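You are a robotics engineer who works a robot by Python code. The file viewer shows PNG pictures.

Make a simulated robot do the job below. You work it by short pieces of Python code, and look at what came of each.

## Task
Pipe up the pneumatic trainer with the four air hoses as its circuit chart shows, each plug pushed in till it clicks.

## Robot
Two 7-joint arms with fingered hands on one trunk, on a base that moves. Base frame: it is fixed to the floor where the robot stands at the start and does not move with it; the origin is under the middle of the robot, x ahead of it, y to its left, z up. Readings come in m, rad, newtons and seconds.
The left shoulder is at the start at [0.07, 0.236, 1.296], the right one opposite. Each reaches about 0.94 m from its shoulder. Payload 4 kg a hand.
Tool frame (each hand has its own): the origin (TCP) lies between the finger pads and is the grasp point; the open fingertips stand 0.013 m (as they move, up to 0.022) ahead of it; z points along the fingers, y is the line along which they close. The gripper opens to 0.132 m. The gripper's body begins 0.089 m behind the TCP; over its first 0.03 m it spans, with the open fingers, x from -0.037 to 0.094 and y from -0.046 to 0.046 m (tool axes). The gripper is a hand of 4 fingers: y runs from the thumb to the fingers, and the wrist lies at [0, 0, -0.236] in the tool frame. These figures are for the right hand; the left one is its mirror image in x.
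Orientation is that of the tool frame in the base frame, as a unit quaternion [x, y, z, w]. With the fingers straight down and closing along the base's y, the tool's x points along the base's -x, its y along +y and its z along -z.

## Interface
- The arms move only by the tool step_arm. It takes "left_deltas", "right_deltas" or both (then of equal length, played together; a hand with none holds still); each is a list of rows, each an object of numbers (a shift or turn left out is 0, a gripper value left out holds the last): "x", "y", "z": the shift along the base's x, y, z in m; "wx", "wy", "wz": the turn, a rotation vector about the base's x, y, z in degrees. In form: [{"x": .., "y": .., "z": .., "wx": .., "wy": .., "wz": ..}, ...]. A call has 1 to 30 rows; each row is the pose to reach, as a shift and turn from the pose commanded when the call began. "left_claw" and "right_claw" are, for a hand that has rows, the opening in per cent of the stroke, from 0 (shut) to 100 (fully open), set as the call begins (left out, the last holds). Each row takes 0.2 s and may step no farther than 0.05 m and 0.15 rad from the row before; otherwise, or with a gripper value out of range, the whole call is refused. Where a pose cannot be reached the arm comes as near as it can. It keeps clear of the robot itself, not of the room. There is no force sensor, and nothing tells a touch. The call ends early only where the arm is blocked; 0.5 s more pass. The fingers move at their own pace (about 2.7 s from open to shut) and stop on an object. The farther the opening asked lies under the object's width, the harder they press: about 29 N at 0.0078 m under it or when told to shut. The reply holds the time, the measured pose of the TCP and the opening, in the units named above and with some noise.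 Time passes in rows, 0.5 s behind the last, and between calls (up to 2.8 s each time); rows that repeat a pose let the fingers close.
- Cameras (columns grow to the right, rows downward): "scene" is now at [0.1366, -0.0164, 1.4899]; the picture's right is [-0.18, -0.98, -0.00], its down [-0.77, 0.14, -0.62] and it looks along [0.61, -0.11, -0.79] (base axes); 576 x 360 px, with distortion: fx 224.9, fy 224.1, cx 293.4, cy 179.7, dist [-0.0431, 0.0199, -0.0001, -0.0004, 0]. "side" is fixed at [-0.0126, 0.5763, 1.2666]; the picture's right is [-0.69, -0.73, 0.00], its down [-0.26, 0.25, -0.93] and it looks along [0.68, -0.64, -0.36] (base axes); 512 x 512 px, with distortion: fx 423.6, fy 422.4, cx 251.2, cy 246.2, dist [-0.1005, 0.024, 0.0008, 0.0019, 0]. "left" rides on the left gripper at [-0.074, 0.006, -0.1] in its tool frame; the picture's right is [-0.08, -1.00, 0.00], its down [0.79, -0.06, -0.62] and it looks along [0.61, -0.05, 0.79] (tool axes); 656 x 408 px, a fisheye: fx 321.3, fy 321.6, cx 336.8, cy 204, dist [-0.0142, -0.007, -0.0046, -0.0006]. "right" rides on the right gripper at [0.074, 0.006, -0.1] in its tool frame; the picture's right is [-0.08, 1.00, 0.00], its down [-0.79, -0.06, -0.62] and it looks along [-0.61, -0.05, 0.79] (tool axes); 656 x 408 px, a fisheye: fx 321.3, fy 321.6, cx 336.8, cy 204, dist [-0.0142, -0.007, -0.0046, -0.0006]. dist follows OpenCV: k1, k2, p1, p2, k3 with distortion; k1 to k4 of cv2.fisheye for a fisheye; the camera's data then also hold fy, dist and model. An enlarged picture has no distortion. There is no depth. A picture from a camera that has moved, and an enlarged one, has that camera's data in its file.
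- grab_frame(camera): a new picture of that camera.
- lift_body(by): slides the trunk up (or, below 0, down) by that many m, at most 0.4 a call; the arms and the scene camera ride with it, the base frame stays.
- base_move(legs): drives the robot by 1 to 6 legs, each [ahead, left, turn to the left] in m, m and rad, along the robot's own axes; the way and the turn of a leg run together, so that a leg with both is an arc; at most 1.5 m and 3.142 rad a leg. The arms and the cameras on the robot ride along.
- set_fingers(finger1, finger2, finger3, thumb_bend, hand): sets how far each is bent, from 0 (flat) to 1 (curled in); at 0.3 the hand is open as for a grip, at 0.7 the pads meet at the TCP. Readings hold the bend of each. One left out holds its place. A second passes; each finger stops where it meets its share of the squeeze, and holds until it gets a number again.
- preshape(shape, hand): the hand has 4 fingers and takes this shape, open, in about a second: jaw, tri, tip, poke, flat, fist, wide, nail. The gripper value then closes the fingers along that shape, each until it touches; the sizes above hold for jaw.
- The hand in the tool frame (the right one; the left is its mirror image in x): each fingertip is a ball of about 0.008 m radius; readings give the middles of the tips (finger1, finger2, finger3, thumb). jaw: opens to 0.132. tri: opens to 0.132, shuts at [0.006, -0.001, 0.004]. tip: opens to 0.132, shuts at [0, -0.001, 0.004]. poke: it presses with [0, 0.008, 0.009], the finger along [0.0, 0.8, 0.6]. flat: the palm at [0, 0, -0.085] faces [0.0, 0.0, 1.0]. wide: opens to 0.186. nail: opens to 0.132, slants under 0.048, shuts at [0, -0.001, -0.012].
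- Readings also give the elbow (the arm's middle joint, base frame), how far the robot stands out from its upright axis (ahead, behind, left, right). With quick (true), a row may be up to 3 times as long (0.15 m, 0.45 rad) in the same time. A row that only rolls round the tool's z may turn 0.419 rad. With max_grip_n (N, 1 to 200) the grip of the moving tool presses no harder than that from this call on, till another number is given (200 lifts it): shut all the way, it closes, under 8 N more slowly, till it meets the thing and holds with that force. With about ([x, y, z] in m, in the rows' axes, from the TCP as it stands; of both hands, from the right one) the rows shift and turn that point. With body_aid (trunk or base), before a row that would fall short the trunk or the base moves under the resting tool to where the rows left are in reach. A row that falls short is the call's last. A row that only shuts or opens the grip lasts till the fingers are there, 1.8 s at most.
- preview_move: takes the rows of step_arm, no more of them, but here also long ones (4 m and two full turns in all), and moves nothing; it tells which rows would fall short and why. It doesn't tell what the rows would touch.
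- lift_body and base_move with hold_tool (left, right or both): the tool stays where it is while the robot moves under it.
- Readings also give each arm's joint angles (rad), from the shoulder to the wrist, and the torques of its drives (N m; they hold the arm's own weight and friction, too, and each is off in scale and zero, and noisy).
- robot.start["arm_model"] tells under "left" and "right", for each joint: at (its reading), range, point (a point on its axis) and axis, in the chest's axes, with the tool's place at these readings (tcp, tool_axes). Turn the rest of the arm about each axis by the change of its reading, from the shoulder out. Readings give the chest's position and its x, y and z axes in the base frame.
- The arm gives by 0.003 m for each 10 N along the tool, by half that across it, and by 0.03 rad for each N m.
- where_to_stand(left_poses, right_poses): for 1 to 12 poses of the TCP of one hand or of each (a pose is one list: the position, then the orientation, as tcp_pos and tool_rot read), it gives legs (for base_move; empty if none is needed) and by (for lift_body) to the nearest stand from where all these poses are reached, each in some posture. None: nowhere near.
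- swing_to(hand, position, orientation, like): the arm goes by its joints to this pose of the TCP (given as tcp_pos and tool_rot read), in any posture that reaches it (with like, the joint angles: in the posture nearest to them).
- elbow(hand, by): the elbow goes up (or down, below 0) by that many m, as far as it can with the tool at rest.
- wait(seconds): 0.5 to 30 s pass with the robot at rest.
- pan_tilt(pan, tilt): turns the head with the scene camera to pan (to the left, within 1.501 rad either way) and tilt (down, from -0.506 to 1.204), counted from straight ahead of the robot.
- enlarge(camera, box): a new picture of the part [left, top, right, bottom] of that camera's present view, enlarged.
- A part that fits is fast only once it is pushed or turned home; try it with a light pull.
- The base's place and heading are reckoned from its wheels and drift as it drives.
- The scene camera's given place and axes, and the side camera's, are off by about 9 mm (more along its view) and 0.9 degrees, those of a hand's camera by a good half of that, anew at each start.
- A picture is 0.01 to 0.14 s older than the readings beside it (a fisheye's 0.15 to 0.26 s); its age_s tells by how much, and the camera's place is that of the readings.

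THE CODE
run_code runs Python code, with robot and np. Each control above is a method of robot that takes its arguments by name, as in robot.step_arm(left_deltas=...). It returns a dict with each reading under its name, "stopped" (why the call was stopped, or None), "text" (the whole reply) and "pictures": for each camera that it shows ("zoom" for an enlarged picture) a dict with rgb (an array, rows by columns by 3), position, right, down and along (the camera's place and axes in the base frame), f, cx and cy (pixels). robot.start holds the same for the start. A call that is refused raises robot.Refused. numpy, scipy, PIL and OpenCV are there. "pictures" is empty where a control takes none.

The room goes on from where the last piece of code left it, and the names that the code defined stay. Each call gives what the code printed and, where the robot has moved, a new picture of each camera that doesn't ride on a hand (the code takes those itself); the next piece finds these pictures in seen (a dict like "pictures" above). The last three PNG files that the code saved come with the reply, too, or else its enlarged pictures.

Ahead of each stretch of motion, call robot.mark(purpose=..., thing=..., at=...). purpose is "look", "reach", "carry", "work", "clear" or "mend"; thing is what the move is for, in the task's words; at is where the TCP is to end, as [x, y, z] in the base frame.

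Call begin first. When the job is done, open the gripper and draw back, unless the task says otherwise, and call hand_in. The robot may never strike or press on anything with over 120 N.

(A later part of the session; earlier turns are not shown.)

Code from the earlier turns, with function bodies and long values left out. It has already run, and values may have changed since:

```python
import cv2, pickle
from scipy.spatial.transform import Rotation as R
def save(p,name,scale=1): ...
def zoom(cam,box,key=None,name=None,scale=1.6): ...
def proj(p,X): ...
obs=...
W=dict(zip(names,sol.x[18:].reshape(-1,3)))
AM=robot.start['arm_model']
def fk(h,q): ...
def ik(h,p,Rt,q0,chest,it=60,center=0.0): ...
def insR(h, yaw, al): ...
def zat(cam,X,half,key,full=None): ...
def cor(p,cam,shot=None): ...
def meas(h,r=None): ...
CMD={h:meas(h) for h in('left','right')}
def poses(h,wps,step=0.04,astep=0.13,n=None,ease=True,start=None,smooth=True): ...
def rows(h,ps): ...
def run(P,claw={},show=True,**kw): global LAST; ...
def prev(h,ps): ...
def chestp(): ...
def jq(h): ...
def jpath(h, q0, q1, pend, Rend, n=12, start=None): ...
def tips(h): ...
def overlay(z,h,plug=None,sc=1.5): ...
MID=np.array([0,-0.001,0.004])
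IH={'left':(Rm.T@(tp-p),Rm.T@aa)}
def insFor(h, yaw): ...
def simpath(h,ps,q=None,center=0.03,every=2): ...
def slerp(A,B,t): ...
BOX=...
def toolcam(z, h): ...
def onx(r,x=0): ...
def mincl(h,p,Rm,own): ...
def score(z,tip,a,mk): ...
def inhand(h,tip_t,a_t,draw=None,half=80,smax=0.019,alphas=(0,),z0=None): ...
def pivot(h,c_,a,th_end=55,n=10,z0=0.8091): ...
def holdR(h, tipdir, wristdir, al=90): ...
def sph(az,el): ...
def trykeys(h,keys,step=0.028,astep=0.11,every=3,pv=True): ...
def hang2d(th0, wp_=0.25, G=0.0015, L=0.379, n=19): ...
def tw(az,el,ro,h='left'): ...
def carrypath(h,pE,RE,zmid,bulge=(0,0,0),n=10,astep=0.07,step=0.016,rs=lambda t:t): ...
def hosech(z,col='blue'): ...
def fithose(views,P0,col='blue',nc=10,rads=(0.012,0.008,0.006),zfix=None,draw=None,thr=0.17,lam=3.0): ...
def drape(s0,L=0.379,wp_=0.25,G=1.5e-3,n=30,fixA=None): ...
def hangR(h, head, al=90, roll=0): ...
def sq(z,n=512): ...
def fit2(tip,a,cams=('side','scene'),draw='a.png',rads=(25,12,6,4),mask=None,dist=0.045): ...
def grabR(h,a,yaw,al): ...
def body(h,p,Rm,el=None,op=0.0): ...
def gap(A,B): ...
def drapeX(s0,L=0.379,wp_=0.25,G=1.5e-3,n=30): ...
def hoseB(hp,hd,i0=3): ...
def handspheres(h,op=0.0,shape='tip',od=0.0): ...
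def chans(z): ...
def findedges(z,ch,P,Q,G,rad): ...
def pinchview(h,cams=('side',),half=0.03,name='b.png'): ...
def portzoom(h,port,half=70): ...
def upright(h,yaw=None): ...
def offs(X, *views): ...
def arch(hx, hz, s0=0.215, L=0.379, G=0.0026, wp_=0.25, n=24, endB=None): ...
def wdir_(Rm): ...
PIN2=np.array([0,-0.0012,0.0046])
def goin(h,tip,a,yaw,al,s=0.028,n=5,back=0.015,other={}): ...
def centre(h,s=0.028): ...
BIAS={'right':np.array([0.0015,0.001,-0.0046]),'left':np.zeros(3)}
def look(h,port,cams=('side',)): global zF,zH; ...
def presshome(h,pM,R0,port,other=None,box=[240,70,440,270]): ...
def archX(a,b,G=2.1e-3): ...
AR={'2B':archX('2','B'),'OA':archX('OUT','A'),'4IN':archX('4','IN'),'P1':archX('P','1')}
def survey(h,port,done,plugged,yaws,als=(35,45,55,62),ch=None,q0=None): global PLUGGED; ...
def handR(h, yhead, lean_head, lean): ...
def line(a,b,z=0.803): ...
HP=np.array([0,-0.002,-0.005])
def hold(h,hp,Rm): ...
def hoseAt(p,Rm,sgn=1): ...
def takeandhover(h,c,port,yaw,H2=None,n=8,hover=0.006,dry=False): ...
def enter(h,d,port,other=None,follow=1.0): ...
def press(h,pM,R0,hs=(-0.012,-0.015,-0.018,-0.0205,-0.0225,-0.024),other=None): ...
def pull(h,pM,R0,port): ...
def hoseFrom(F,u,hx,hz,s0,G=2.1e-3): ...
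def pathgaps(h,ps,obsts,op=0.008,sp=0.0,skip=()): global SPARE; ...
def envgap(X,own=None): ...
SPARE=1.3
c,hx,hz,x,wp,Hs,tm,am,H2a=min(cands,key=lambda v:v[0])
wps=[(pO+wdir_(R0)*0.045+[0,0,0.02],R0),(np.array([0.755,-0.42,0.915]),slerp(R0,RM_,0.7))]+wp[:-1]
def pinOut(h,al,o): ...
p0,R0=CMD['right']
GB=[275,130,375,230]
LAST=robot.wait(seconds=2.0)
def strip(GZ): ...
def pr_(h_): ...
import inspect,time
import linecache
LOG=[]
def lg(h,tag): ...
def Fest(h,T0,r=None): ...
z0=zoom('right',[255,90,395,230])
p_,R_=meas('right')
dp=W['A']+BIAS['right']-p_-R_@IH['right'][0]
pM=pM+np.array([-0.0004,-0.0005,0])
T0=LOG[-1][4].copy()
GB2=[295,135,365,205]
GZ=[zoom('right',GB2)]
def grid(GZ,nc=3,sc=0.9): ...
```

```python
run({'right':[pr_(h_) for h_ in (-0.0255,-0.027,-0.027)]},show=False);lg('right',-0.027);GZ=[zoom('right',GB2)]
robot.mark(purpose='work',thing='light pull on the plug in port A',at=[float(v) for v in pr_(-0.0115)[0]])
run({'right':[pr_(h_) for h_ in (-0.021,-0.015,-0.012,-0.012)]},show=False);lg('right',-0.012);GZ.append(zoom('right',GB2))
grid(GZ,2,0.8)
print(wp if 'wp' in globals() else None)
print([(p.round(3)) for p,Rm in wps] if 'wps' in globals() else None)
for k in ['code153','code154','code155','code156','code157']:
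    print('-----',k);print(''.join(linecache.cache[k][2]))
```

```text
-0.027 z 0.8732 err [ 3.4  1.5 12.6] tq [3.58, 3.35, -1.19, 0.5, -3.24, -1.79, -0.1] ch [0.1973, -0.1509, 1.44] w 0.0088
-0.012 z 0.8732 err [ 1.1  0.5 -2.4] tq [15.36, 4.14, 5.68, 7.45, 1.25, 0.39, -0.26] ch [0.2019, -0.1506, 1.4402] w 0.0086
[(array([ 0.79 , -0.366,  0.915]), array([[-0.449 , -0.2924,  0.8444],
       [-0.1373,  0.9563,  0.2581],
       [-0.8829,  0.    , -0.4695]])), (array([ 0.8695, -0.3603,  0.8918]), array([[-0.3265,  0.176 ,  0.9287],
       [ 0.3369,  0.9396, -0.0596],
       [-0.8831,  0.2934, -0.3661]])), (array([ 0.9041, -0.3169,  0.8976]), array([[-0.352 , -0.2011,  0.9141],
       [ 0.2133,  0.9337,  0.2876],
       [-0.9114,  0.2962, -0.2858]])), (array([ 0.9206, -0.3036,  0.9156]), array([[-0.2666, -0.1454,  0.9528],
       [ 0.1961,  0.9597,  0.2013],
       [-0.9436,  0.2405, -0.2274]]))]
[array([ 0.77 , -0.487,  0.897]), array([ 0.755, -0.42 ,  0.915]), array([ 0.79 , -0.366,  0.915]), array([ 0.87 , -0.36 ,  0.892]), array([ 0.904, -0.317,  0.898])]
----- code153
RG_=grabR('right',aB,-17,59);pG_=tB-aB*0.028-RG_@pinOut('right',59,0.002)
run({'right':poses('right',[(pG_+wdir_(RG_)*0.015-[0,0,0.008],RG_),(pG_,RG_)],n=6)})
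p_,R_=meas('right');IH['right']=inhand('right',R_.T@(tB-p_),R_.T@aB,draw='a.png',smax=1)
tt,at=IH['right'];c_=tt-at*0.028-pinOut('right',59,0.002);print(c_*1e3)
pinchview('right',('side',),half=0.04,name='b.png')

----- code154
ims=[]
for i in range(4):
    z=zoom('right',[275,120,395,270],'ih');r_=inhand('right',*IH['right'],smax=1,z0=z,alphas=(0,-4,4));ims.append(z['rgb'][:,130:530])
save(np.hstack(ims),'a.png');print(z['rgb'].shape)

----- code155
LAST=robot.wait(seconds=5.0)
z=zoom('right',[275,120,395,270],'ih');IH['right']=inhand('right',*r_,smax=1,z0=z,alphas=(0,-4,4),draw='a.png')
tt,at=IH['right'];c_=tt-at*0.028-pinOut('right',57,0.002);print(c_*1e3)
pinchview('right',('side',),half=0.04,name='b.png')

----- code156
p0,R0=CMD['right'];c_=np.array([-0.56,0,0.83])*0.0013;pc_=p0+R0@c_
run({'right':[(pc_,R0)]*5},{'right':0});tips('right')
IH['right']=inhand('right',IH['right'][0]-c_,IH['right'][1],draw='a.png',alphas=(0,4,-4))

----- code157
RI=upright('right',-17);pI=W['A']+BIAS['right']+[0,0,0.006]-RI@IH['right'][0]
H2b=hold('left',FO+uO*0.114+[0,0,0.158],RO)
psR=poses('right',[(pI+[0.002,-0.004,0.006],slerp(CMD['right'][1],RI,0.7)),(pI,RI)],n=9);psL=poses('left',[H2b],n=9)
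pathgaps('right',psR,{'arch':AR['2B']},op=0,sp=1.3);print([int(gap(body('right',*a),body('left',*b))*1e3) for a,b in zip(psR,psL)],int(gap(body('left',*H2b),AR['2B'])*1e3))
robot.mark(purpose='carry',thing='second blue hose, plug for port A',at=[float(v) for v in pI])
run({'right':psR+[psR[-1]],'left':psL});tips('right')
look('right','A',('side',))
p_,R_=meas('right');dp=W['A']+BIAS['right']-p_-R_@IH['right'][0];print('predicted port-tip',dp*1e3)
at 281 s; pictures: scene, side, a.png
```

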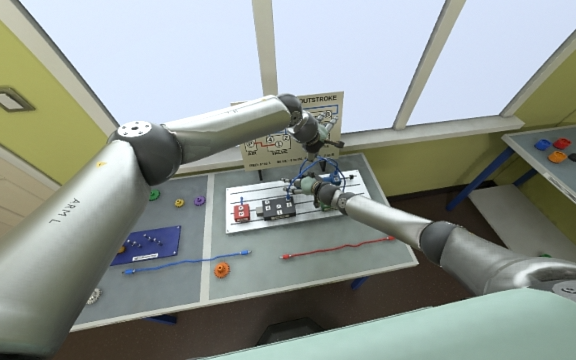

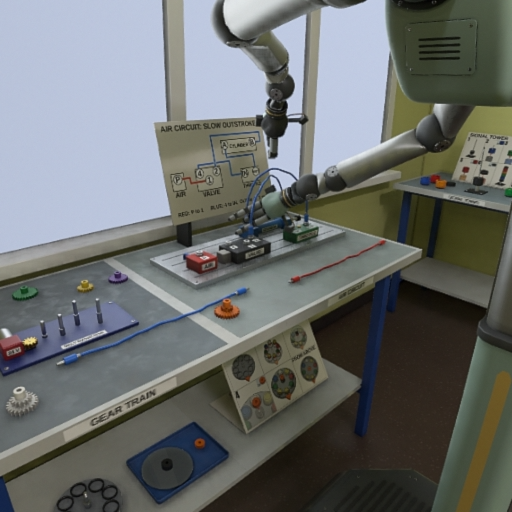

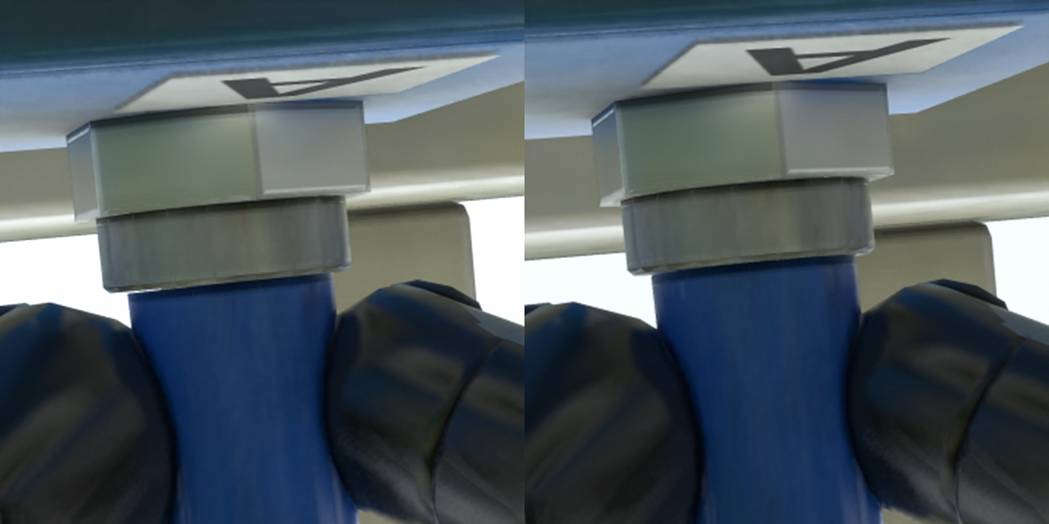

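```python
PLUGGED={'2','B','OUT','A'}
yw=(-75,-60,-45,-30,-15,0,15,30)
for port in ('2','OUT','B'):
    own={'2':'2B','B':'2B','OUT':'OA'}[port]
    for done,pl in ((['2B','OA'],PLUGGED),(['2B','OA','4IN'],PLUGGED|{'4','IN'})):
        if port=='2' and len(done)==3: continue
        O=np.vstack([AR[k] for k in done]);O=O[np.linalg.norm(O[:,:3]-(W[port]+[0,0,0.03]),axis=1)>0.012]
        old=PLUGGED;PLUGGED=set(pl)
        print('--',port,done)
        for al in (40,48,56,62):
            out=[]
            for yaw in yw:
                RI=insR('right',yaw,al);pI=W[port]+[0,0,0.011]-RI@MID
                q,e,m,el=ik('right',pI,RI,jq('right'),chestp(),center=0.15)
                out.append('%d:%d/%d,%d/%s'%(yaw,mincl('right',pI,RI,port)*1e3,gap(body('right',pI,RI,el,op=0.008),O)*1e3,gap(body('right',pI+wdir_(RI)*0.03+[0,0,0.005],RI,op=0.008),O)*1e3,('%.2f'%m) if e<1e-3 else 'X'))
            print(al,'  '.join(out))
        PLUGGED=old
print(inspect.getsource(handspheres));print(BOX, MID, PIN2, HP)
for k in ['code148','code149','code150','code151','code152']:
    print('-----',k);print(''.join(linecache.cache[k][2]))
```

```text
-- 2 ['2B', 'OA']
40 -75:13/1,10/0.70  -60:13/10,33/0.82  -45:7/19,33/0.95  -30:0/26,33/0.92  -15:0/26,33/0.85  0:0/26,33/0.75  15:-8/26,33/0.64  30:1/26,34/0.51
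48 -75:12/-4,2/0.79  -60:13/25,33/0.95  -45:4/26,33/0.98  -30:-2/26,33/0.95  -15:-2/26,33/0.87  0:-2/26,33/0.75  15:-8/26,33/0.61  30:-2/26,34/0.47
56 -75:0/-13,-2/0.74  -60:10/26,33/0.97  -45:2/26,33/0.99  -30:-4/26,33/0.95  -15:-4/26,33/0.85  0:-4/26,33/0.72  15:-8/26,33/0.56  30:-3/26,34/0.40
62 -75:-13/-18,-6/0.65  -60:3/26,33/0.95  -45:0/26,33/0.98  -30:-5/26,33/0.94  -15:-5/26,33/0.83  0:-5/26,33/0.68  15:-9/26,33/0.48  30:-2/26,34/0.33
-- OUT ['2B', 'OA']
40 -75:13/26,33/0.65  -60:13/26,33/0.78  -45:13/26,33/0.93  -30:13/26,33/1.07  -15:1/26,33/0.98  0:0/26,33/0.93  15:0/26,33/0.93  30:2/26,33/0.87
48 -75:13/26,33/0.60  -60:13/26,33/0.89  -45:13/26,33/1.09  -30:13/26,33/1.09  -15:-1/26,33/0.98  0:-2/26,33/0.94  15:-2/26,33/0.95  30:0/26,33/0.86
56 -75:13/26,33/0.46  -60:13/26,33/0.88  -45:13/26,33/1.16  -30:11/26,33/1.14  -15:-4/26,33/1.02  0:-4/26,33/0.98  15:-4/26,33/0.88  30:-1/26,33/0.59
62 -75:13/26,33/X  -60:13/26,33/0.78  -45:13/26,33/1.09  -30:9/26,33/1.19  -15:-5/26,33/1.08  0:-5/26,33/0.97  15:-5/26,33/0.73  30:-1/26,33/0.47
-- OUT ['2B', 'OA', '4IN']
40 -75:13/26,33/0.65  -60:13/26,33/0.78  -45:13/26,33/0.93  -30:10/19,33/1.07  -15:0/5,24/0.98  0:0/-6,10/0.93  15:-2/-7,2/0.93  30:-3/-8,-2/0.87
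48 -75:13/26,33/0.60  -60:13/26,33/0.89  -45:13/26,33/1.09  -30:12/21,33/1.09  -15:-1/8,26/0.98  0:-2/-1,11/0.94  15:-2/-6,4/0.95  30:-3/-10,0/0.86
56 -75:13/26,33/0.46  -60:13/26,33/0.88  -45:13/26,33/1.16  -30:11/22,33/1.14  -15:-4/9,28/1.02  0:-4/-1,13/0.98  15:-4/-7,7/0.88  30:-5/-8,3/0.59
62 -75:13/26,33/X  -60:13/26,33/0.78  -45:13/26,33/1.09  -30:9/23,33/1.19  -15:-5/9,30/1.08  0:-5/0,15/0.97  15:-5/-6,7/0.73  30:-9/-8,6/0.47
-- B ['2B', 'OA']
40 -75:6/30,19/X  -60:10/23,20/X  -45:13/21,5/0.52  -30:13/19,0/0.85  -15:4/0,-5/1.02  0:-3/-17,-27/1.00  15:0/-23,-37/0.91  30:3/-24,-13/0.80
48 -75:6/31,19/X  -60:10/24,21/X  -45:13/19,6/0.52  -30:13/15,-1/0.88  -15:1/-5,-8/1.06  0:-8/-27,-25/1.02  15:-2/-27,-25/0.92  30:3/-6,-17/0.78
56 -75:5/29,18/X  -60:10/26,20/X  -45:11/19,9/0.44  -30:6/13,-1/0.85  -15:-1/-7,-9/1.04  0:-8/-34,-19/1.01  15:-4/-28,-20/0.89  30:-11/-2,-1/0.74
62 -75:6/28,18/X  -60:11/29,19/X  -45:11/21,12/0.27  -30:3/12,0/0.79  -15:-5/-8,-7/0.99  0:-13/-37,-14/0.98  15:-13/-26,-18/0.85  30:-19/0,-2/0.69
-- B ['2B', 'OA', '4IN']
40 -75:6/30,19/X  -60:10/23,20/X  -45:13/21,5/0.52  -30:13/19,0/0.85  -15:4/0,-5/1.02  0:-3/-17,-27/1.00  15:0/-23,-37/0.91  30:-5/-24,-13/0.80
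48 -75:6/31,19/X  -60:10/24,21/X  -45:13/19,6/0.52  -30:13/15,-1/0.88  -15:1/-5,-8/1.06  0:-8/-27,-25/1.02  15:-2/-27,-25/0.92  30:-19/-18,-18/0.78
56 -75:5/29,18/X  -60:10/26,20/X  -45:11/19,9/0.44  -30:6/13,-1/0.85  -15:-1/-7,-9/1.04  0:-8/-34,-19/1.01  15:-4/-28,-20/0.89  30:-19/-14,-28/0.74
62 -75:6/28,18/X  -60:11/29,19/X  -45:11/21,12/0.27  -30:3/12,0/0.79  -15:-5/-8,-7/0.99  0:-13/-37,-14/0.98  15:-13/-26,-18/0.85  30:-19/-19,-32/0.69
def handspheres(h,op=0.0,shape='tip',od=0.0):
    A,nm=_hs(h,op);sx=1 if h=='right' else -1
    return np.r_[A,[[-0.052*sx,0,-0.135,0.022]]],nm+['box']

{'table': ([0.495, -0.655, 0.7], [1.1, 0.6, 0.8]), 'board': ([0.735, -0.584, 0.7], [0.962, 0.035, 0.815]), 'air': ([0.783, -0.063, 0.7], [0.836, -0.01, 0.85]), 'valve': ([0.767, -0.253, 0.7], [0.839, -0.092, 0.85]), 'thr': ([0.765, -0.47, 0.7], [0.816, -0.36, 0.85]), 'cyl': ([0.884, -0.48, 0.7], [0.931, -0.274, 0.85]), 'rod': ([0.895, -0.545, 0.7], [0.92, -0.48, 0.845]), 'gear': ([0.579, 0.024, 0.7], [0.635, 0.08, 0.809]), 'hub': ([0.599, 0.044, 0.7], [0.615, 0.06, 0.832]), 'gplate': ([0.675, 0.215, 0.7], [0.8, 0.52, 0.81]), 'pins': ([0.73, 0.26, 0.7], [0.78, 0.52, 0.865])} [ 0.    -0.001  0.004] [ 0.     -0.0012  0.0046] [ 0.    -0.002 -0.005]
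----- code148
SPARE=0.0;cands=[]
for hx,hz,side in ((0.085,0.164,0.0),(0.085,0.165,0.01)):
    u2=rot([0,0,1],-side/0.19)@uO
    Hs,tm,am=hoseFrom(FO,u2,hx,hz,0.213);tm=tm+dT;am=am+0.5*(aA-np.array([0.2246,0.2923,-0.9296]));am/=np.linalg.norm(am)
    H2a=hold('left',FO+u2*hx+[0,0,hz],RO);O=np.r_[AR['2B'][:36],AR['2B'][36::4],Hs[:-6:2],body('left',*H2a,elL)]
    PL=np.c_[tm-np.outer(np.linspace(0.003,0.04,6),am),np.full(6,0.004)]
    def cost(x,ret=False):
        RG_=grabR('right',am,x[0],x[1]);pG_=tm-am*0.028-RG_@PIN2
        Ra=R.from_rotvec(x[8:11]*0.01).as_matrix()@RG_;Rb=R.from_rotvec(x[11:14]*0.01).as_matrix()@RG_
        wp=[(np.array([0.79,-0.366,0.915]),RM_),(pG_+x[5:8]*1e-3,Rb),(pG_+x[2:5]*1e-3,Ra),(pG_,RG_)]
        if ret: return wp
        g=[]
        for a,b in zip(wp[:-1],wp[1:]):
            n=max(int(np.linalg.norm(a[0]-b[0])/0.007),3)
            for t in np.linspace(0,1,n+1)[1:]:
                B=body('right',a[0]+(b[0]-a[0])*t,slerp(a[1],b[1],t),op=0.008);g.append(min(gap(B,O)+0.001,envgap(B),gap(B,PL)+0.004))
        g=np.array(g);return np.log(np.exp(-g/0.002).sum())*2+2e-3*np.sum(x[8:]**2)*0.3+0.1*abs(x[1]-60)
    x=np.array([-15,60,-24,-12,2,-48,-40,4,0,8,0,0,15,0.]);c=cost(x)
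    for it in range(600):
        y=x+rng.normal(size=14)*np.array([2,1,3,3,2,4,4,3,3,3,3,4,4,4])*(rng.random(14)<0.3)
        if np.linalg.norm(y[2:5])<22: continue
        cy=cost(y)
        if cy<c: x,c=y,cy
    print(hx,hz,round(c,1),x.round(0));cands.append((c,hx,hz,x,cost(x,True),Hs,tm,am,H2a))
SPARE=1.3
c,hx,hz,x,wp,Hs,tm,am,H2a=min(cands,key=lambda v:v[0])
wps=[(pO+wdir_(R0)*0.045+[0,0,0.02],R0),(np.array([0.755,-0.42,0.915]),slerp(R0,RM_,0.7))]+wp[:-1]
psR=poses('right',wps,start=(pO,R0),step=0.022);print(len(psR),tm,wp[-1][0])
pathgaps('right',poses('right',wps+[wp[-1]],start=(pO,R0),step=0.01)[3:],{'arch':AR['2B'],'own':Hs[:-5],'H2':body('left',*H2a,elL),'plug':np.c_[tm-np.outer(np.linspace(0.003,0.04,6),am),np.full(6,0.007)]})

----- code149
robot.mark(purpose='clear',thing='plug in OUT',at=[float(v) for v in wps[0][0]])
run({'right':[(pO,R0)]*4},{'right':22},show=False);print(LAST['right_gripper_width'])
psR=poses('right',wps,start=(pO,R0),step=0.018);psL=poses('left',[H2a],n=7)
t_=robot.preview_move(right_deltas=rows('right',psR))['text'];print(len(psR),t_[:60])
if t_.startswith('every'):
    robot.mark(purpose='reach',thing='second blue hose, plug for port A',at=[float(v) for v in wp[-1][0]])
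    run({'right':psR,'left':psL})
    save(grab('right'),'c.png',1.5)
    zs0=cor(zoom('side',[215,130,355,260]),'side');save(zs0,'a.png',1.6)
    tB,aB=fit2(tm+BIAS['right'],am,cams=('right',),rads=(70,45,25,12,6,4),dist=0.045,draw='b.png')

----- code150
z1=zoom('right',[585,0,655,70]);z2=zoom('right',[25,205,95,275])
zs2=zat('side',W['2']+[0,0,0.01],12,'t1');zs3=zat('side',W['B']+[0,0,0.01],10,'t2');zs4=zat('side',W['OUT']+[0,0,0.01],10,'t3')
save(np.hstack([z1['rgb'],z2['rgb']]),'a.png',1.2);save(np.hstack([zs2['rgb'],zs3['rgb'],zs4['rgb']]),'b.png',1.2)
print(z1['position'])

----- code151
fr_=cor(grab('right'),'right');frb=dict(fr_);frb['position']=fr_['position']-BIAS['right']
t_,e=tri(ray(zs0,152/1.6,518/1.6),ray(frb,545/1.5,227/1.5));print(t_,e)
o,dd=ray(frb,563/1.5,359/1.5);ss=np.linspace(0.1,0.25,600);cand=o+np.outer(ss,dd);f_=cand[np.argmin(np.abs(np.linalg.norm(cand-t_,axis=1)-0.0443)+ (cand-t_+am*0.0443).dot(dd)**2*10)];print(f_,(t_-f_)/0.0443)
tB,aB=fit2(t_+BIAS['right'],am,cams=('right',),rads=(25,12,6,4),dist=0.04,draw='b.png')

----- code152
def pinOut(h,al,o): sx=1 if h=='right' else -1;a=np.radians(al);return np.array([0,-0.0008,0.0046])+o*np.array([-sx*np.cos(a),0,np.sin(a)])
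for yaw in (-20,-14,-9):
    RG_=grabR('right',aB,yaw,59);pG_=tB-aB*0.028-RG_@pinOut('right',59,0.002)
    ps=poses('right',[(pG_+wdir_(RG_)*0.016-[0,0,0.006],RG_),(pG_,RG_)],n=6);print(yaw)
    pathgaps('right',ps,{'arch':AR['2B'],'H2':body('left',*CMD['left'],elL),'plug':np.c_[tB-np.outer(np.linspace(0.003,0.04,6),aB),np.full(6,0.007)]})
at 281 s; pictures: none, as the robot has not moved
```

```python
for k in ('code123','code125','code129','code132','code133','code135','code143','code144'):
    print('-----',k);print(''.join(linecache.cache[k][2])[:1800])
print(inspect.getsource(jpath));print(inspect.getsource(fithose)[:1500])
save(zoom('side',[40,250,280,400]),'a.png',1.5);save(zoom('scene',[105,215,275,315]),'b.png',1.5)
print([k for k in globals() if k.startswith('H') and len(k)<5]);print(AM['left']['range'])
```

```text
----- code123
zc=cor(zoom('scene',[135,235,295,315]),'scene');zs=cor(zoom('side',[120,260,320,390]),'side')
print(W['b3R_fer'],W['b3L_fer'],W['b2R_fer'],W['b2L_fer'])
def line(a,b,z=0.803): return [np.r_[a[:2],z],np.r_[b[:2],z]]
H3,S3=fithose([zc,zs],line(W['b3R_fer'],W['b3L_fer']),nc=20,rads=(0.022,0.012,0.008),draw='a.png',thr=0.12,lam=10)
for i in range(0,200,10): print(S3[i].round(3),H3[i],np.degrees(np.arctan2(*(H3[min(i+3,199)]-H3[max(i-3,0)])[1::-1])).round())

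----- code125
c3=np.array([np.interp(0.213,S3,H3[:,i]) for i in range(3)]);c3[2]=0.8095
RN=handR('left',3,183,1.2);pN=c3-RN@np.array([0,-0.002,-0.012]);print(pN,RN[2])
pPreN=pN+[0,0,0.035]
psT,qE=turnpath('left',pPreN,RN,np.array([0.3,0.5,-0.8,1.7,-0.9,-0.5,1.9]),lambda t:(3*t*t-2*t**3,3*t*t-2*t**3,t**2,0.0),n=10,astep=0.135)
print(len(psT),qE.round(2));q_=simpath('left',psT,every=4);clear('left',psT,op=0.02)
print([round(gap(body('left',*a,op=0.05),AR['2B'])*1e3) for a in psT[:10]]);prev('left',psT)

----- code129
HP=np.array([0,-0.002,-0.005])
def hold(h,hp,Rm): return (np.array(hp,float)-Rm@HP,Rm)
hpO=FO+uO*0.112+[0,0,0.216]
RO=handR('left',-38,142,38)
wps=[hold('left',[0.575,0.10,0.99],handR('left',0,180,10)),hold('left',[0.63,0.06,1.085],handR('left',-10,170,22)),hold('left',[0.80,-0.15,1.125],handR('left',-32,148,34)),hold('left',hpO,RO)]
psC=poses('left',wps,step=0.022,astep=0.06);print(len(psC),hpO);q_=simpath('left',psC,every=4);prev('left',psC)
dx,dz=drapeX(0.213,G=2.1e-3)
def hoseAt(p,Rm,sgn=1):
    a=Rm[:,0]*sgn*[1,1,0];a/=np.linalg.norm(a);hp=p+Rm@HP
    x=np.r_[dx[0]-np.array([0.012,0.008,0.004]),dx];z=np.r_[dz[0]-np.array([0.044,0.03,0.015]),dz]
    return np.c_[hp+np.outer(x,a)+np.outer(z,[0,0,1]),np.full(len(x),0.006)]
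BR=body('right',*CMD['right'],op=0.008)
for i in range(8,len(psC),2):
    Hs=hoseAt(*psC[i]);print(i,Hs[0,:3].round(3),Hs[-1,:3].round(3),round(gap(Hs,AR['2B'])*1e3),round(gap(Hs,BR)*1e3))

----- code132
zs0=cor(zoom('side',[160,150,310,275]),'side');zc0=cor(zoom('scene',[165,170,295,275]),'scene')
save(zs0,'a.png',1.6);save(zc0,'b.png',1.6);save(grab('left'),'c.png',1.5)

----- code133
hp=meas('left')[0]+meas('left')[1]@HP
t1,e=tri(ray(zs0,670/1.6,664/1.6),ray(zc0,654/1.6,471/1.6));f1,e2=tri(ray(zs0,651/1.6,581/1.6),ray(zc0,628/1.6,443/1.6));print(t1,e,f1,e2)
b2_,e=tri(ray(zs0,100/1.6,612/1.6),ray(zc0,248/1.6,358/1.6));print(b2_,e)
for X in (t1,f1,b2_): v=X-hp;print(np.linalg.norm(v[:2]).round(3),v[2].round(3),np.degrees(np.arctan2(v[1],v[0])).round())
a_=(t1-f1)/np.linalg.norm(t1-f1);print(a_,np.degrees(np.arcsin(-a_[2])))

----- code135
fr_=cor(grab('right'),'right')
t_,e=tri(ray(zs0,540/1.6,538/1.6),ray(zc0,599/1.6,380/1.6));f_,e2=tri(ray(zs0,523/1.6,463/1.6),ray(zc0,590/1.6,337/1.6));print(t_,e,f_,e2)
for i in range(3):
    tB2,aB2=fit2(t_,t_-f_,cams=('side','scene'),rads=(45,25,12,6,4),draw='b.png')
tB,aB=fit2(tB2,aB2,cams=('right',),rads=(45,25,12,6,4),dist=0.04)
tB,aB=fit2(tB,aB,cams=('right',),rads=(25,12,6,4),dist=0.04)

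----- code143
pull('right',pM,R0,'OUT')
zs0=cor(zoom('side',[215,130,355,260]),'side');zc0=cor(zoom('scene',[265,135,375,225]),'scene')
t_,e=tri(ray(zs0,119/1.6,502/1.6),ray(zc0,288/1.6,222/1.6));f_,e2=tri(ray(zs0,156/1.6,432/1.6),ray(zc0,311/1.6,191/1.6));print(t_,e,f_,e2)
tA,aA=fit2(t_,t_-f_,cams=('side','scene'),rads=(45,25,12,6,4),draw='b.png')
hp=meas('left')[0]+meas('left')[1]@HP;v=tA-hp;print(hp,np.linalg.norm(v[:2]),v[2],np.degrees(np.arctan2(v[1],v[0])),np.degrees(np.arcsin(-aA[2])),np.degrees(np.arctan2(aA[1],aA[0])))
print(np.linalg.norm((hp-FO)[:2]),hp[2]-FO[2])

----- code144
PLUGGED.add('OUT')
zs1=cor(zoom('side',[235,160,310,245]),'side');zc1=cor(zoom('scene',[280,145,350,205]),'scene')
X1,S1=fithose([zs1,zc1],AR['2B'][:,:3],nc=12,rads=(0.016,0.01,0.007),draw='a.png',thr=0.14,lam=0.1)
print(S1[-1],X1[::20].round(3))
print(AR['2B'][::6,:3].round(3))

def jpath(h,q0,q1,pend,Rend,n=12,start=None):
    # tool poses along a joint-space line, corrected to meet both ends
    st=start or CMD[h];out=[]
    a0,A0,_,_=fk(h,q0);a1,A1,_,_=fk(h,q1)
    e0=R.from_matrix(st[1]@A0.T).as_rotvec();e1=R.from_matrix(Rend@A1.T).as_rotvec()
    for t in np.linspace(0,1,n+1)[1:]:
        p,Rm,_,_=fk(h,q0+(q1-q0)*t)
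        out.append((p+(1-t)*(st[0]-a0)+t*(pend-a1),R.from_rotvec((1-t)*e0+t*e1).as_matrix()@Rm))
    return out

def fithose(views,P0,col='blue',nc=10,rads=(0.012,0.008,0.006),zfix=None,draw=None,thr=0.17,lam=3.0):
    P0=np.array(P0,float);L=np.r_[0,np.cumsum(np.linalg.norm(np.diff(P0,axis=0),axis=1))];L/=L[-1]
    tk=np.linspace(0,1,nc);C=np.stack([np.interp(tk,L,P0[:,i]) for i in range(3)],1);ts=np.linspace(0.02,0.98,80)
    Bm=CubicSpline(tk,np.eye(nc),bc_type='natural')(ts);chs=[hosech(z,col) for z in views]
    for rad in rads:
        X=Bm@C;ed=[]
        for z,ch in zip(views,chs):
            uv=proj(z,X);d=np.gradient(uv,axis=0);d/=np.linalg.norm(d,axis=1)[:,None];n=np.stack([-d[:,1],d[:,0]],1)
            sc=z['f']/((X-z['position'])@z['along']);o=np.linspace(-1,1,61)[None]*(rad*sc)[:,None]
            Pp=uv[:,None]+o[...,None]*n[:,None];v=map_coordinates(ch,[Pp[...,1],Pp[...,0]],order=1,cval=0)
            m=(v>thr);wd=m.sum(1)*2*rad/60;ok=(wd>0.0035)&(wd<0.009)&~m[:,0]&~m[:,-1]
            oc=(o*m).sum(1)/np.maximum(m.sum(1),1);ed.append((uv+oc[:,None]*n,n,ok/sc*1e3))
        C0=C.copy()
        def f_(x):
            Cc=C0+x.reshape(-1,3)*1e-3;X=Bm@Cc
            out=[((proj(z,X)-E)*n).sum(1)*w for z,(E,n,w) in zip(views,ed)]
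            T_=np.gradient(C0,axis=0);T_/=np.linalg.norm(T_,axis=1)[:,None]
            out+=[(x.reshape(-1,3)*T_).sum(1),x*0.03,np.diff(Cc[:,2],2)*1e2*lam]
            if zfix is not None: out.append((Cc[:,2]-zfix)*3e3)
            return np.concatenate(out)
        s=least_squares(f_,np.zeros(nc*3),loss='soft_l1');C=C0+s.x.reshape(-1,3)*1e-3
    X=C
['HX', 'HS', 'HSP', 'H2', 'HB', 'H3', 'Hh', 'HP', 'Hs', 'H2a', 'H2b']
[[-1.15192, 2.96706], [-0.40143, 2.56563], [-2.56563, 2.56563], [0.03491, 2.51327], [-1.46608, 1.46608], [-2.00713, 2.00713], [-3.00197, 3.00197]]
at 281 s; pictures: a.png, b.png
```

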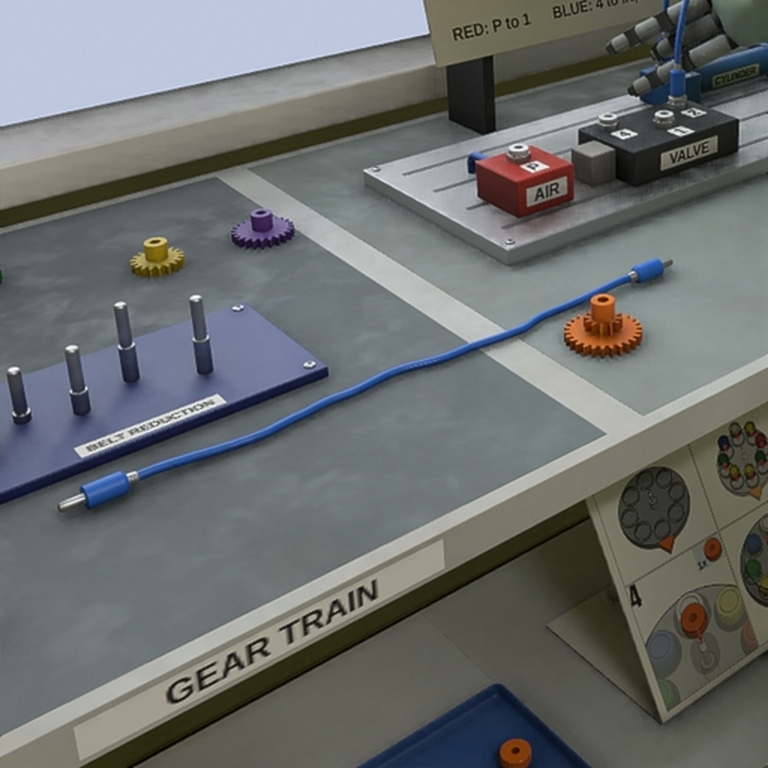

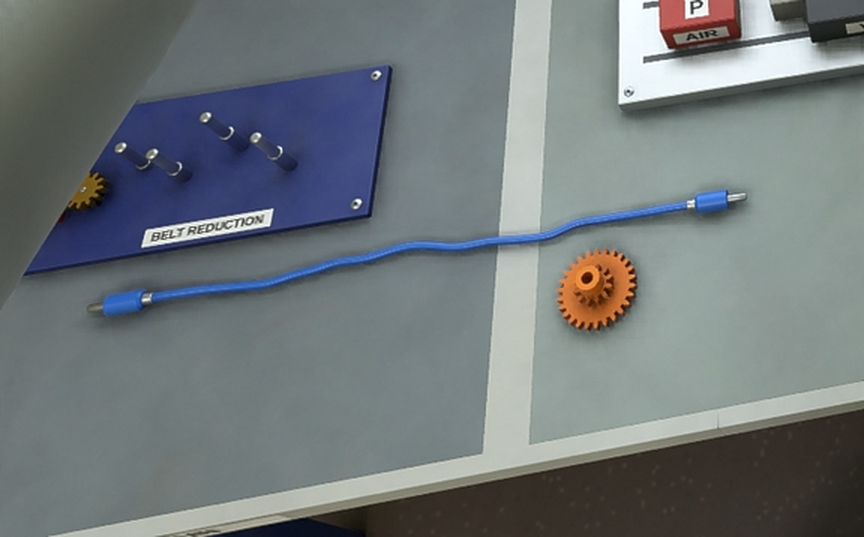

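```python
zc=cor(zoom('scene',[105,215,275,315]),'scene');zs=cor(zoom('side',[40,250,280,400]),'side')
H3,S3=fithose([zc,zs],line(W['b2L_fer'],W['b2R_fer']),nc=20,rads=(0.022,0.012,0.008),draw='a.png',thr=0.12,lam=10)
for i in range(60,150,8): print(S3[i].round(3),H3[i],np.degrees(np.arctan2(*(H3[min(i+3,199)]-H3[max(i-3,0)])[1::-1])).round())
print(S3[-1],'arch gaps',gap(AR['4IN'],AR['2B']),gap(AR['4IN'],AR['OA']),gap(AR['P1'],AR['4IN']),gap(AR['P1'],AR['2B']),gap(AR['OA'],AR['2B']))
pA=pr_(-0.0135)[0];RA=R0.copy()
R2=insR('right',-60,48);p2=W['2']+BIAS['right']+[0,0,0.0155]-R2@pinOut('right',48,0.002);print(p2)
for port in ('2','B'): 
    O_=AR['2B']
wA=[(wp[2][0]+[0.0,0.0,-0.012],slerp(RA,wp[2][1],0.7)),wp[1],wp[0]]
psR=poses('right',wA,start=(pA,RA),step=0.01)
pathgaps('right',psR,{'2B':AR['2B'],'OA':AR['OA'],'plugA':np.c_[W['A']+BIAS['right']+np.outer(np.linspace(0,0.03,6),[0,0,1]),np.full(6,0.006)]},skip=('portA',))
```

```text
used [80, 80] rms 0.2
0.115 [0.6604 0.2471 0.8043] -85.0
0.13 [0.6605 0.2319 0.8044] -92.0
0.145 [0.6606 0.2169 0.8045] -85.0
0.16 [0.6624 0.2018 0.8045] -84.0
0.175 [0.663  0.1866 0.8046] -94.0
0.191 [0.6599 0.1713 0.8046] -105.0
0.206 [0.6566 0.1562 0.8045] -97.0
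0.221 [0.6557 0.1411 0.8045] -91.0
0.237 [0.6552 0.126  0.8044] -94.0
0.252 [0.6533 0.1108 0.8045] -98.0
0.267 [0.6522 0.0955 0.8045] -89.0
0.282 [0.654  0.0805 0.8045] -78.0
0.3798062196136933 arch gaps 0.0334602643380467 0.059689027599502106 0.017484734698061326 0.04501900203660715 0.008673542908390567
[ 0.8239 -0.2329  0.8763]
2B [11, 11, 14, 18, 22, 25, 29, 30, 29, 24, 18, 13, 15, 22, 33, 45, 57, 63]
OA [12, 3, 0, 4, 12, 20, 28, 32, 28, 21, 16, 11, 9, 8, 10, 13, 16, 18]
plugA [4, 0, 0, 3, 11, 19, 27, 36, 43, 53, 63, 72, 81, 91, 101, 111, 121, 125]
right clear: [('port2', 2, 'f1', 0), ('thr', 8, 'cam', 2), ('portOUT', 11, 'th', 10), ('cyl', 14, 'th', 0), ('board', 20, 'cam', 2)]
at 281 s; pictures: a.png
```

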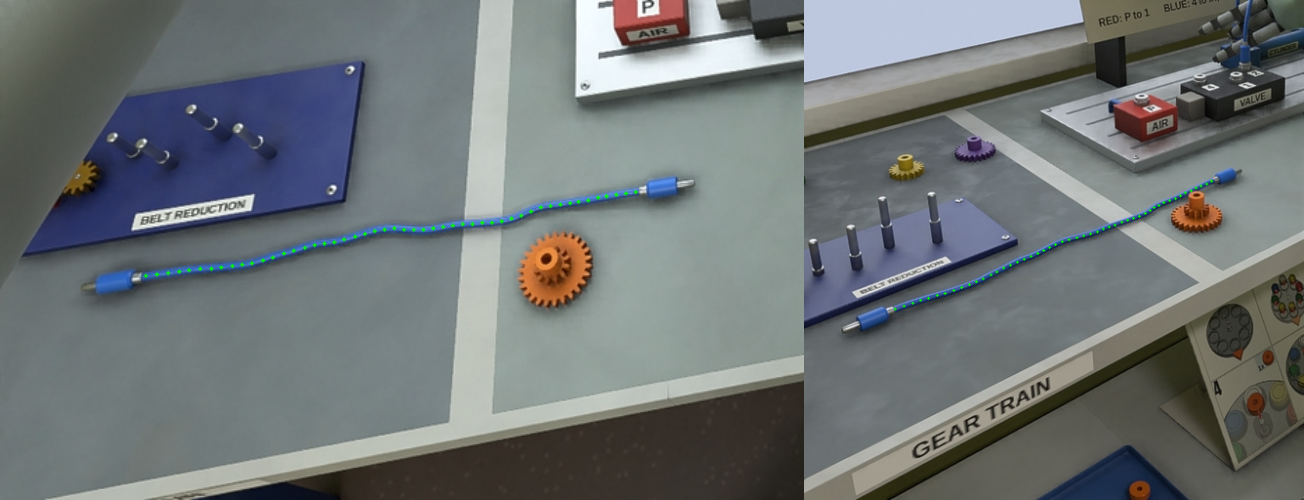

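```python
def plugS(port,r=0.0065): return np.c_[W[port]+BIAS['right']+np.outer(np.linspace(0.003,0.032,7),[0,0,1]),np.full(7,r)]
def optpath(h,start,mids,end,O,op=0.008,sp=0.0,iters=500,own=None,wl=4.0,seed=0,ds=0.008,cap=0.0025,fixed=()):
    global SPARE
    old=SPARE;SPARE=sp;rg=np.random.default_rng(seed);n=len(mids)
    Bx=dict(BOX)
    for k in obs: Bx['port'+k]=(W[k]-[.009,.009,.02],W[k]+[.009,.009,0.0])
    lo=np.array([v[0] for v in Bx.values()]);hi=np.array([v[1] for v in Bx.values()])
    def g1(p,Rm):
        B=body(h,p,Rm,op=op);P=B[:,None,:3]
        return min(gap(B,O),(np.linalg.norm(np.maximum(np.maximum(lo-P,P-hi),0),axis=2)-B[:,3:4]).min())
    def seg(a,b):
        L=np.linalg.norm(a[0]-b[0]);an=R.from_matrix(b[1]@a[1].T).magnitude();m=max(int(max(L,an*0.12)/ds),3)
        g=np.array([g1(a[0]+(b[0]-a[0])*t,slerp(a[1],b[1],t)) for t in (np.arange(m)+.5)/m])
        return np.exp(-g/cap).sum()*max(L,an*0.12)/m/ds,L+an*0.08
    Wp=[start]+list(mids)+[end];S=[seg(a,b) for a,b in zip(Wp[:-1],Wp[1:])]
    cost=lambda S:np.log(sum(s[0] for s in S)+np.exp(-0.012/cap)*10)+wl*sum(s[1] for s in S)
    c=cost(S)
    for it in range(iters):
        i=rg.integers(1,n+1)
        if i in fixed: continue
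        sc=rg.choice([0.4,1,2]);w=(Wp[i][0]+rg.normal(size=3)*0.003*sc,R.from_rotvec(rg.normal(size=3)*0.025*sc).as_matrix()@Wp[i][1])
        S2=list(S);S2[i-1]=seg(Wp[i-1],w);S2[i]=seg(w,Wp[i+1]);c2=cost(S2)
        if c2<c: c,S=c2,S2;Wp[i]=w
    SPARE=old;print('cost',round(c,2),[p.round(3).tolist() for p,_ in Wp]);return Wp[1:]
O_=np.vstack([AR['2B'],AR['OA']]+[plugS(k) for k in PLUGGED])
pre2=(p2+wdir_(R2)*0.028+[0,0,0.004],R2)
t0=time.time()
wA=optpath('right',(pA+wdir_(RA)*0.012,RA),[(pA+wdir_(RA)*0.022+[0,-0.008,0.004],RA),wp[1],(np.array([0.80,-0.35,0.91]),wp[0][1]),(np.array([0.79,-0.30,0.90]),slerp(wp[0][1],R2,0.7))],pre2,O_,iters=900)
print(time.time()-t0)
wA=[(pA+wdir_(RA)*0.012,RA)]+wA
psR=poses('right',wA,start=(pA,RA),step=0.01)
pathgaps('right',psR,{'2B':AR['2B'],'OA':AR['OA'],'plugs':np.vstack([plugS(k) for k in PLUGGED])},skip=('portA',))
pathgaps('right',psR,{'2B':AR['2B'],'OA':AR['OA'],'plugs':np.vstack([plugS(k) for k in PLUGGED])},skip=('portA',),sp=1.3)
tips('right')
```

```text
cost 1.88 [[0.9, -0.301, 0.874], [0.899, -0.332, 0.881], [0.889, -0.347, 0.886], [0.86, -0.345, 0.885], [0.832, -0.298, 0.886], [0.81, -0.257, 0.88]]
8.740416765213013
2B [8, 8, 13, 19, 24, 25, 21, 16, 9, 15, 23, 28, 34, 40, 43, 38, 32, 28, 26, 26, 27]
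OA [18, 18, 13, 11, 13, 20, 17, 15, 12, 9, 11, 15, 20, 25, 31, 36, 38, 40, 41, 43, 44]
plugs [-1, -2, 2, 3, 7, 14, 12, 14, 14, 19, 26, 31, 36, 42, 40, 35, 29, 24, 22, 21, 22]
right clear: [('port2', -7, 'f1', 1), ('thr', 7, 'cam', 3), ('valve', 8, 'f1', 1), ('cyl', 11, 'th', 0), ('portIN', 13, 'cam', 5)]
2B [13, 18, 21, 23, 24, 30, 37, 39, 30, 25, 21, 17, 16, 19, 24, 32, 32, 28, 26, 26, 27]
OA [18, 18, 13, 11, 13, 20, 17, 15, 12, 9, 11, 15, 20, 25, 31, 36, 38, 40, 41, 43, 44]
plugs [8, 9, 4, 3, 7, 16, 26, 31, 28, 23, 19, 17, 16, 19, 24, 32, 29, 24, 22, 21, 22]
right clear: [('port2', 5, 'f1', 1), ('thr', 7, 'cam', 3), ('valve', 7, 'f1', 14), ('cyl', 11, 'th', 0), ('portIN', 13, 'cam', 5)]
tool [[0.0228, 0.079, 0.0034], [0.0004, 0.011, 0.005], [-0.0223, 0.0774, 0.0042], [0.0, -0.0131, 0.0033]] [0.26, 0.68, 0.26, 0.67]
base [[0.8799, -0.2237, 0.8544], [0.913, -0.2851, 0.8705], [0.9046, -0.2188, 0.8918], [0.919, -0.3085, 0.871]]
at 281 s; pictures: none, as the robot has not moved
```

```python
pAm=pA+np.array([0.0012,0.0004,0.0])
wA=optpath('right',(pAm,RA),wA[:-1],pre2,O_,iters=2000,ds=0.005,wl=3.0)
psR=poses('right',wA,start=(pA,RA),step=0.008)
OB={'2B':AR['2B'],'OA':AR['OA'],'plugs':np.vstack([plugS(k) for k in PLUGGED])}
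pathgaps('right',psR,OB,skip=('portA','port2'))
pathgaps('right',psR,OB,skip=('portA','port2'),sp=1.3)
print([np.degrees(R.from_matrix(Rm@RA.T).as_rotvec()).round(0).tolist() for _,Rm in wA])
c3=np.array([np.interp(0.213,S3,H3[:,i]) for i in range(3)]);c3[2]=0.8068;print(c3)
RN=handR('left',-3,177,1.0);pN=c3-RN@np.array([0,-0.001,-0.012]);pPreN=pN+[0,0,0.035]
q,e,m,el=ik('left',pPreN,RN,np.array([0.3,0.5,-0.8,1.7,-0.9,-0.5,1.9]),chestp(),center=0.15);print(q,e,m)
pl,Rl=CMD['left']
wL=[(pl+[-0.02,0.02,0.035],Rl),(np.array([0.76,-0.12,1.09]),handR('left',-28,152,24)),(np.array([0.68,0.11,0.94]),handR('left',-12,168,7)),(pPreN,RN)]
psL=poses('left',wL,step=0.036);print(len(psL));simpath('left',psL,every=3);prev('left',psL)
pathgaps('left',psL,{'2B':AR['2B'],'OA':AR['OA']},op=0.005)
```

```text
cost 1.08 [[0.913, -0.297, 0.874], [0.908, -0.299, 0.896], [0.894, -0.318, 0.899], [0.891, -0.35, 0.894], [0.862, -0.355, 0.888], [0.834, -0.309, 0.89], [0.81, -0.257, 0.88]]
2B [7, 5, 6, 5, 5, 6, 9, 13, 18, 21, 21, 23, 16, 15, 21, 26, 31, 36, 42, 47, 51, 46, 41, 36, 32, 29, 27, 26, 27]
OA [14, 11, 10, 7, 7, 8, 10, 14, 14, 13, 15, 15, 14, 14, 11, 10, 11, 13, 15, 17, 21, 25, 29, 32, 34, 36, 39, 42, 44]
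plugs [3, 6, 7, 6, 7, 8, 10, 13, 13, 16, 16, 17, 22, 19, 24, 30, 34, 39, 43, 47, 48, 43, 38, 33, 28, 25, 23, 22, 22]
right clear: [('cyl', 15, 'th', 0), ('valve', 18, 'f2', 28), ('thr', 19, 'cam', 0), ('portIN', 24, 'cam', 10), ('portOUT', 29, 'palm', 14)]
2B [7, 5, 7, 8, 9, 12, 16, 21, 27, 33, 39, 42, 41, 35, 31, 27, 24, 23, 24, 27, 31, 36, 41, 36, 32, 29, 27, 26, 27]
OA [14, 11, 10, 7, 7, 8, 10, 14, 14, 13, 15, 15, 14, 14, 11, 10, 11, 13, 15, 17, 21, 25, 29, 32, 34, 36, 39, 42, 44]
plugs [7, 7, 7, 6, 7, 8, 10, 13, 17, 22, 30, 37, 36, 33, 29, 26, 24, 23, 25, 27, 31, 36, 38, 33, 28, 25, 23, 22, 22]
right clear: [('valve', 13, 'f1', 21), ('cyl', 15, 'th', 0), ('thr', 19, 'cam', 0), ('portIN', 24, 'cam', 10), ('portOUT', 29, 'palm', 14)]
[[7.0, 3.0, -8.0], [8.0, 5.0, -8.0], [-0.0, 2.0, -7.0], [-5.0, 1.0, 6.0], [-6.0, 5.0, 32.0], [-7.0, 7.0, 43.0]]
[0.656  0.1496 0.8068]
[ 0.6828  0.8036 -1.1843  1.4498 -1.1488 -0.5303  1.9254] 2.988317246565197e-05 0.3173282981222716
21
0 [ 1.44 -0.07 -1.66  1.11 -0.83 -0.37  1.94] e 0.0 m 0.33 [0.61 0.03 1.39]
3 [ 1.43  0.15 -1.54  1.47 -1.08 -0.49  2.13] e 0.0 m 0.39 [0.61 0.11 1.39]
6 [ 1.42  0.36 -1.54  1.72 -1.21 -0.48  2.28] e 0.0 m 0.26 [0.6  0.18 1.39]
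9 [ 1.43  0.57 -1.61  1.88 -1.24 -0.42  2.37] e 0.0 m 0.23 [0.57 0.25 1.4 ]
12 [ 1.38  0.75 -1.68  1.93 -1.19 -0.39  2.33] e 0.0 m 0.27 [0.54 0.3  1.39]
15 [ 1.28  0.88 -1.72  1.85 -1.13 -0.38  2.23] e 0.0 m 0.34 [0.5  0.33 1.37]
18 [ 1.1   0.87 -1.71  1.64 -1.02 -0.36  2.14] e 0.0 m 0.44 [0.49 0.33 1.32]
20 [ 0.99  0.82 -1.68  1.49 -0.97 -0.35  2.1 ] e 0.0 m 0.49 [0.48 0.32 1.3 ]
every row is in reach
left fingertips at the last pose, as now bent (base frame): [[0.758, 0.121, 0.844], [0.674, 0.149, 0.841], [0.76, 0.167, 0.844], [0.639, 0.151, 0.843]]
2B [66, 88, 95, 105, 118, 132, 146, 163, 173, 183, 195, 208, 224, 241, 259, 277, 294, 311, 321, 322, 323]
OA [51, 79, 100, 117, 137, 155, 167, 183, 202, 222, 244, 266, 289, 313, 336, 359, 380, 399, 415, 425, 426]
left clear: [('table', 15, 'th', 20), ('gplate', 50, 'f3', 20), ('gear', 63, 'th', 20), ('hub', 81, 'th', 19), ('board', 82, 'f1', 20)]
at 281 s; pictures: scene, side
```

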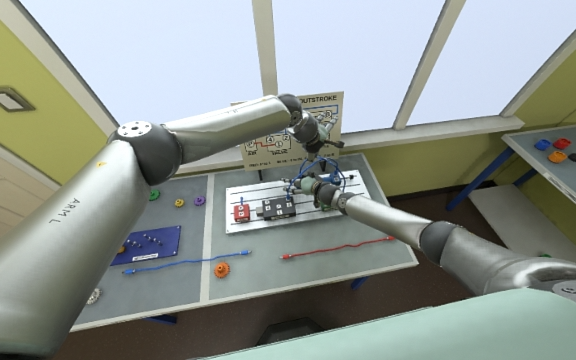

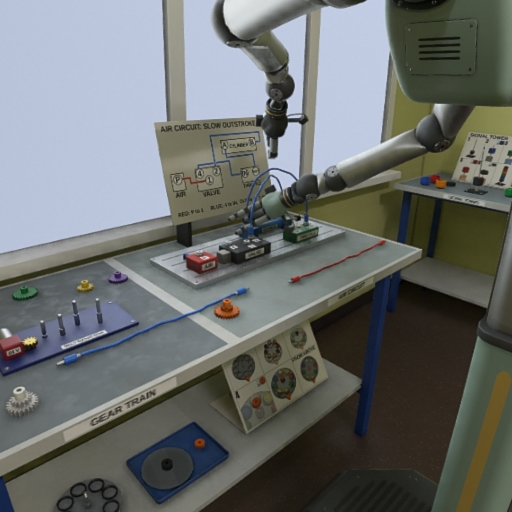

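```python
run({'right':[pr_(h_) for h_ in (-0.0105,-0.010)]},show=False);lg('right',-0.010);GZ=[zoom('right',GB2)]
robot.mark(purpose='clear',thing='plug in port A',at=[float(v) for v in wA[3][0]])
run({'right':[(pA,RA)]*4},{'right':22},show=False);tips('right');GZ.append(zoom('right',GB2));grid(GZ,2,0.8)
```

```text
-0.01 z 0.8737 err [ 0.6  0.4 -3.9] tq [17.79, 4.15, 7.34, 8.45, 1.98, 0.71, -0.16] ch [0.2022, -0.1505, 1.4404] w 0.0083
tool [[0.0228, 0.0954, -0.0059], [0.0001, 0.0232, 0.0052], [-0.0229, 0.0931, -0.0067], [0.0011, -0.0242, 0.0031]] [0.09, 0.61, 0.1, 0.61]
base [[0.8657, -0.2113, 0.8619], [0.9077, -0.2743, 0.873], [0.8897, -0.2075, 0.9007], [0.9194, -0.3203, 0.872]]
at 283 s; pictures: scene, side, a.png
```

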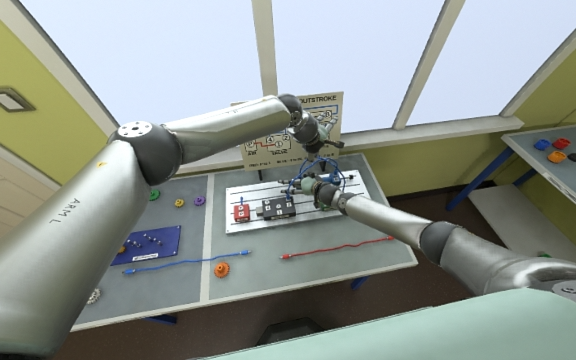

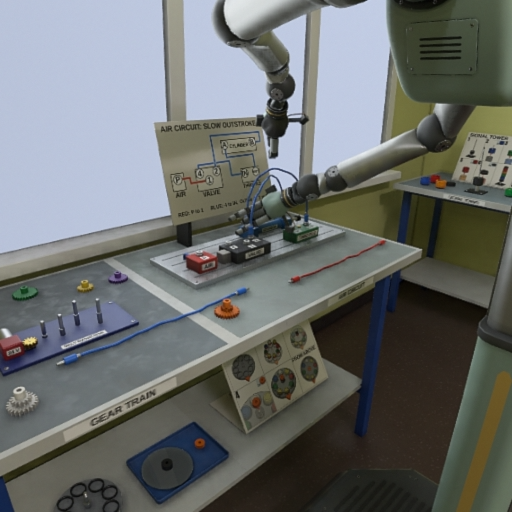

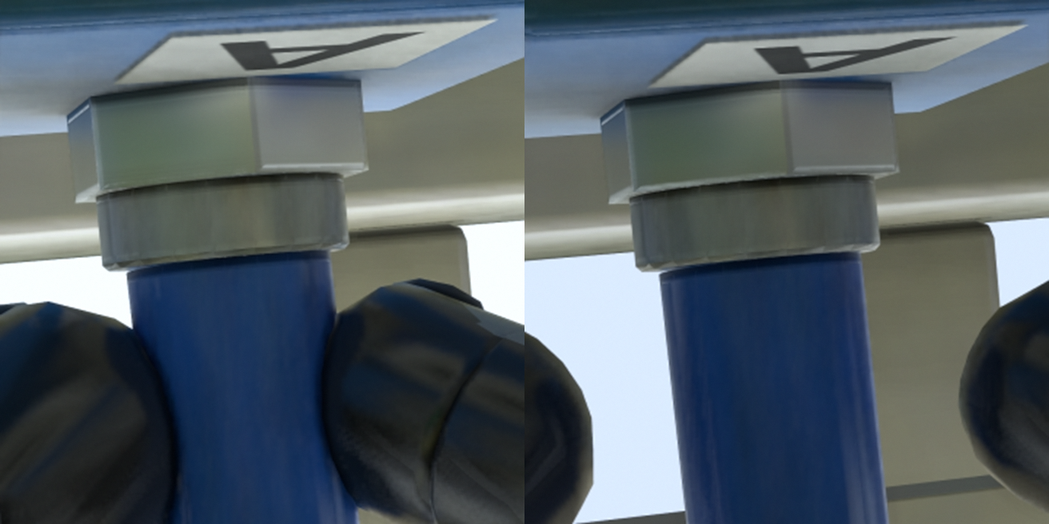

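```python
psR=poses('right',wA,start=(pA,RA),n=21);psL=poses('left',wL,n=21)
hg=[int(gap(body('right',*a),body('left',*b))*1e3) for a,b in zip(psR,psL)];print(hg)
t_=robot.preview_move(right_deltas=rows('right',psR),left_deltas=rows('left',psL))['text'];print(t_[:80])
if t_.startswith('every') and min(hg)>20:
    robot.mark(purpose='reach',thing='plug in port 2, and the third blue hose',at=[float(v) for v in p2])
    run({'right':psR+[psR[-1]],'left':psL})
    p_,R_=meas('right');tipw=W['2']+BIAS['right']-[0,0,0.0125]
    IH['right']=inhand('right',R_.T@(tipw-p_),R_.T@[0,0,-1.],draw='a.png',smax=1)
    zl=cor(zat('left',c3+[0,0,0.008],110,'lk'),'left')
    im=overlay(zl,'left')
    for u in proj(zl,H3[60:160]*[1,1,0]+[0,0,0.803]): cv2.circle(im,tuple(((u+.5)*1.5-.5).round().astype(int).tolist()),2,(0,255,0),-1)
    save(im,'b.png')
```

```text
[63, 73, 72, 88, 118, 138, 156, 181, 207, 224, 239, 249, 259, 270, 280, 291, 301, 300, 285, 268, 260]
every row is in reach
left fingertips at the last pose, as now bent (base frame)
right tcp [ 0.8102 -0.2567  0.8809] err mm [0.3 0.5 0.6] rot err [-0.05 -0.01  0.02] w 0.0299 
  q [0.724, 0.653, -1.253, 1.239, -0.478, 0.087, -0.841] elbow [0.4654, -0.5745, 1.228] 
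  tq [17.53, 5.56, 7.22, 5.07, 0.95, 0.53, -0.15] chest [0.2006, -0.1485, 1.4415]
left tcp [0.6581 0.15   0.8293] err mm [ 0.9  0.5 -0.5] rot err [0.19 0.02 0.  ] w 0.0164 
  q [1.087, 0.808, -1.827, 1.504, -0.92, -0.302, 2.162] elbow [0.4899, 0.3165, 1.3096] 
  tq [15.02, 3.18, 6.85, 1.9, -0.03, -0.16, 0.02] chest [0.2006, -0.1485, 1.4415]
right tip(tool) [ 0.0033 -0.0005  0.0472] axis [0.7573 0.0163 0.6529] alpha 49.2 pinch s 0.0302 off [-0.0196 -0.      0.0227] 0.03 gap 0.0459 score 64.5 | base [ 0.827  -0.2285  0.8468] [-0.0247 -0.0114 -0.9996]
at 288 s; pictures: scene, side, a.png, b.png
```

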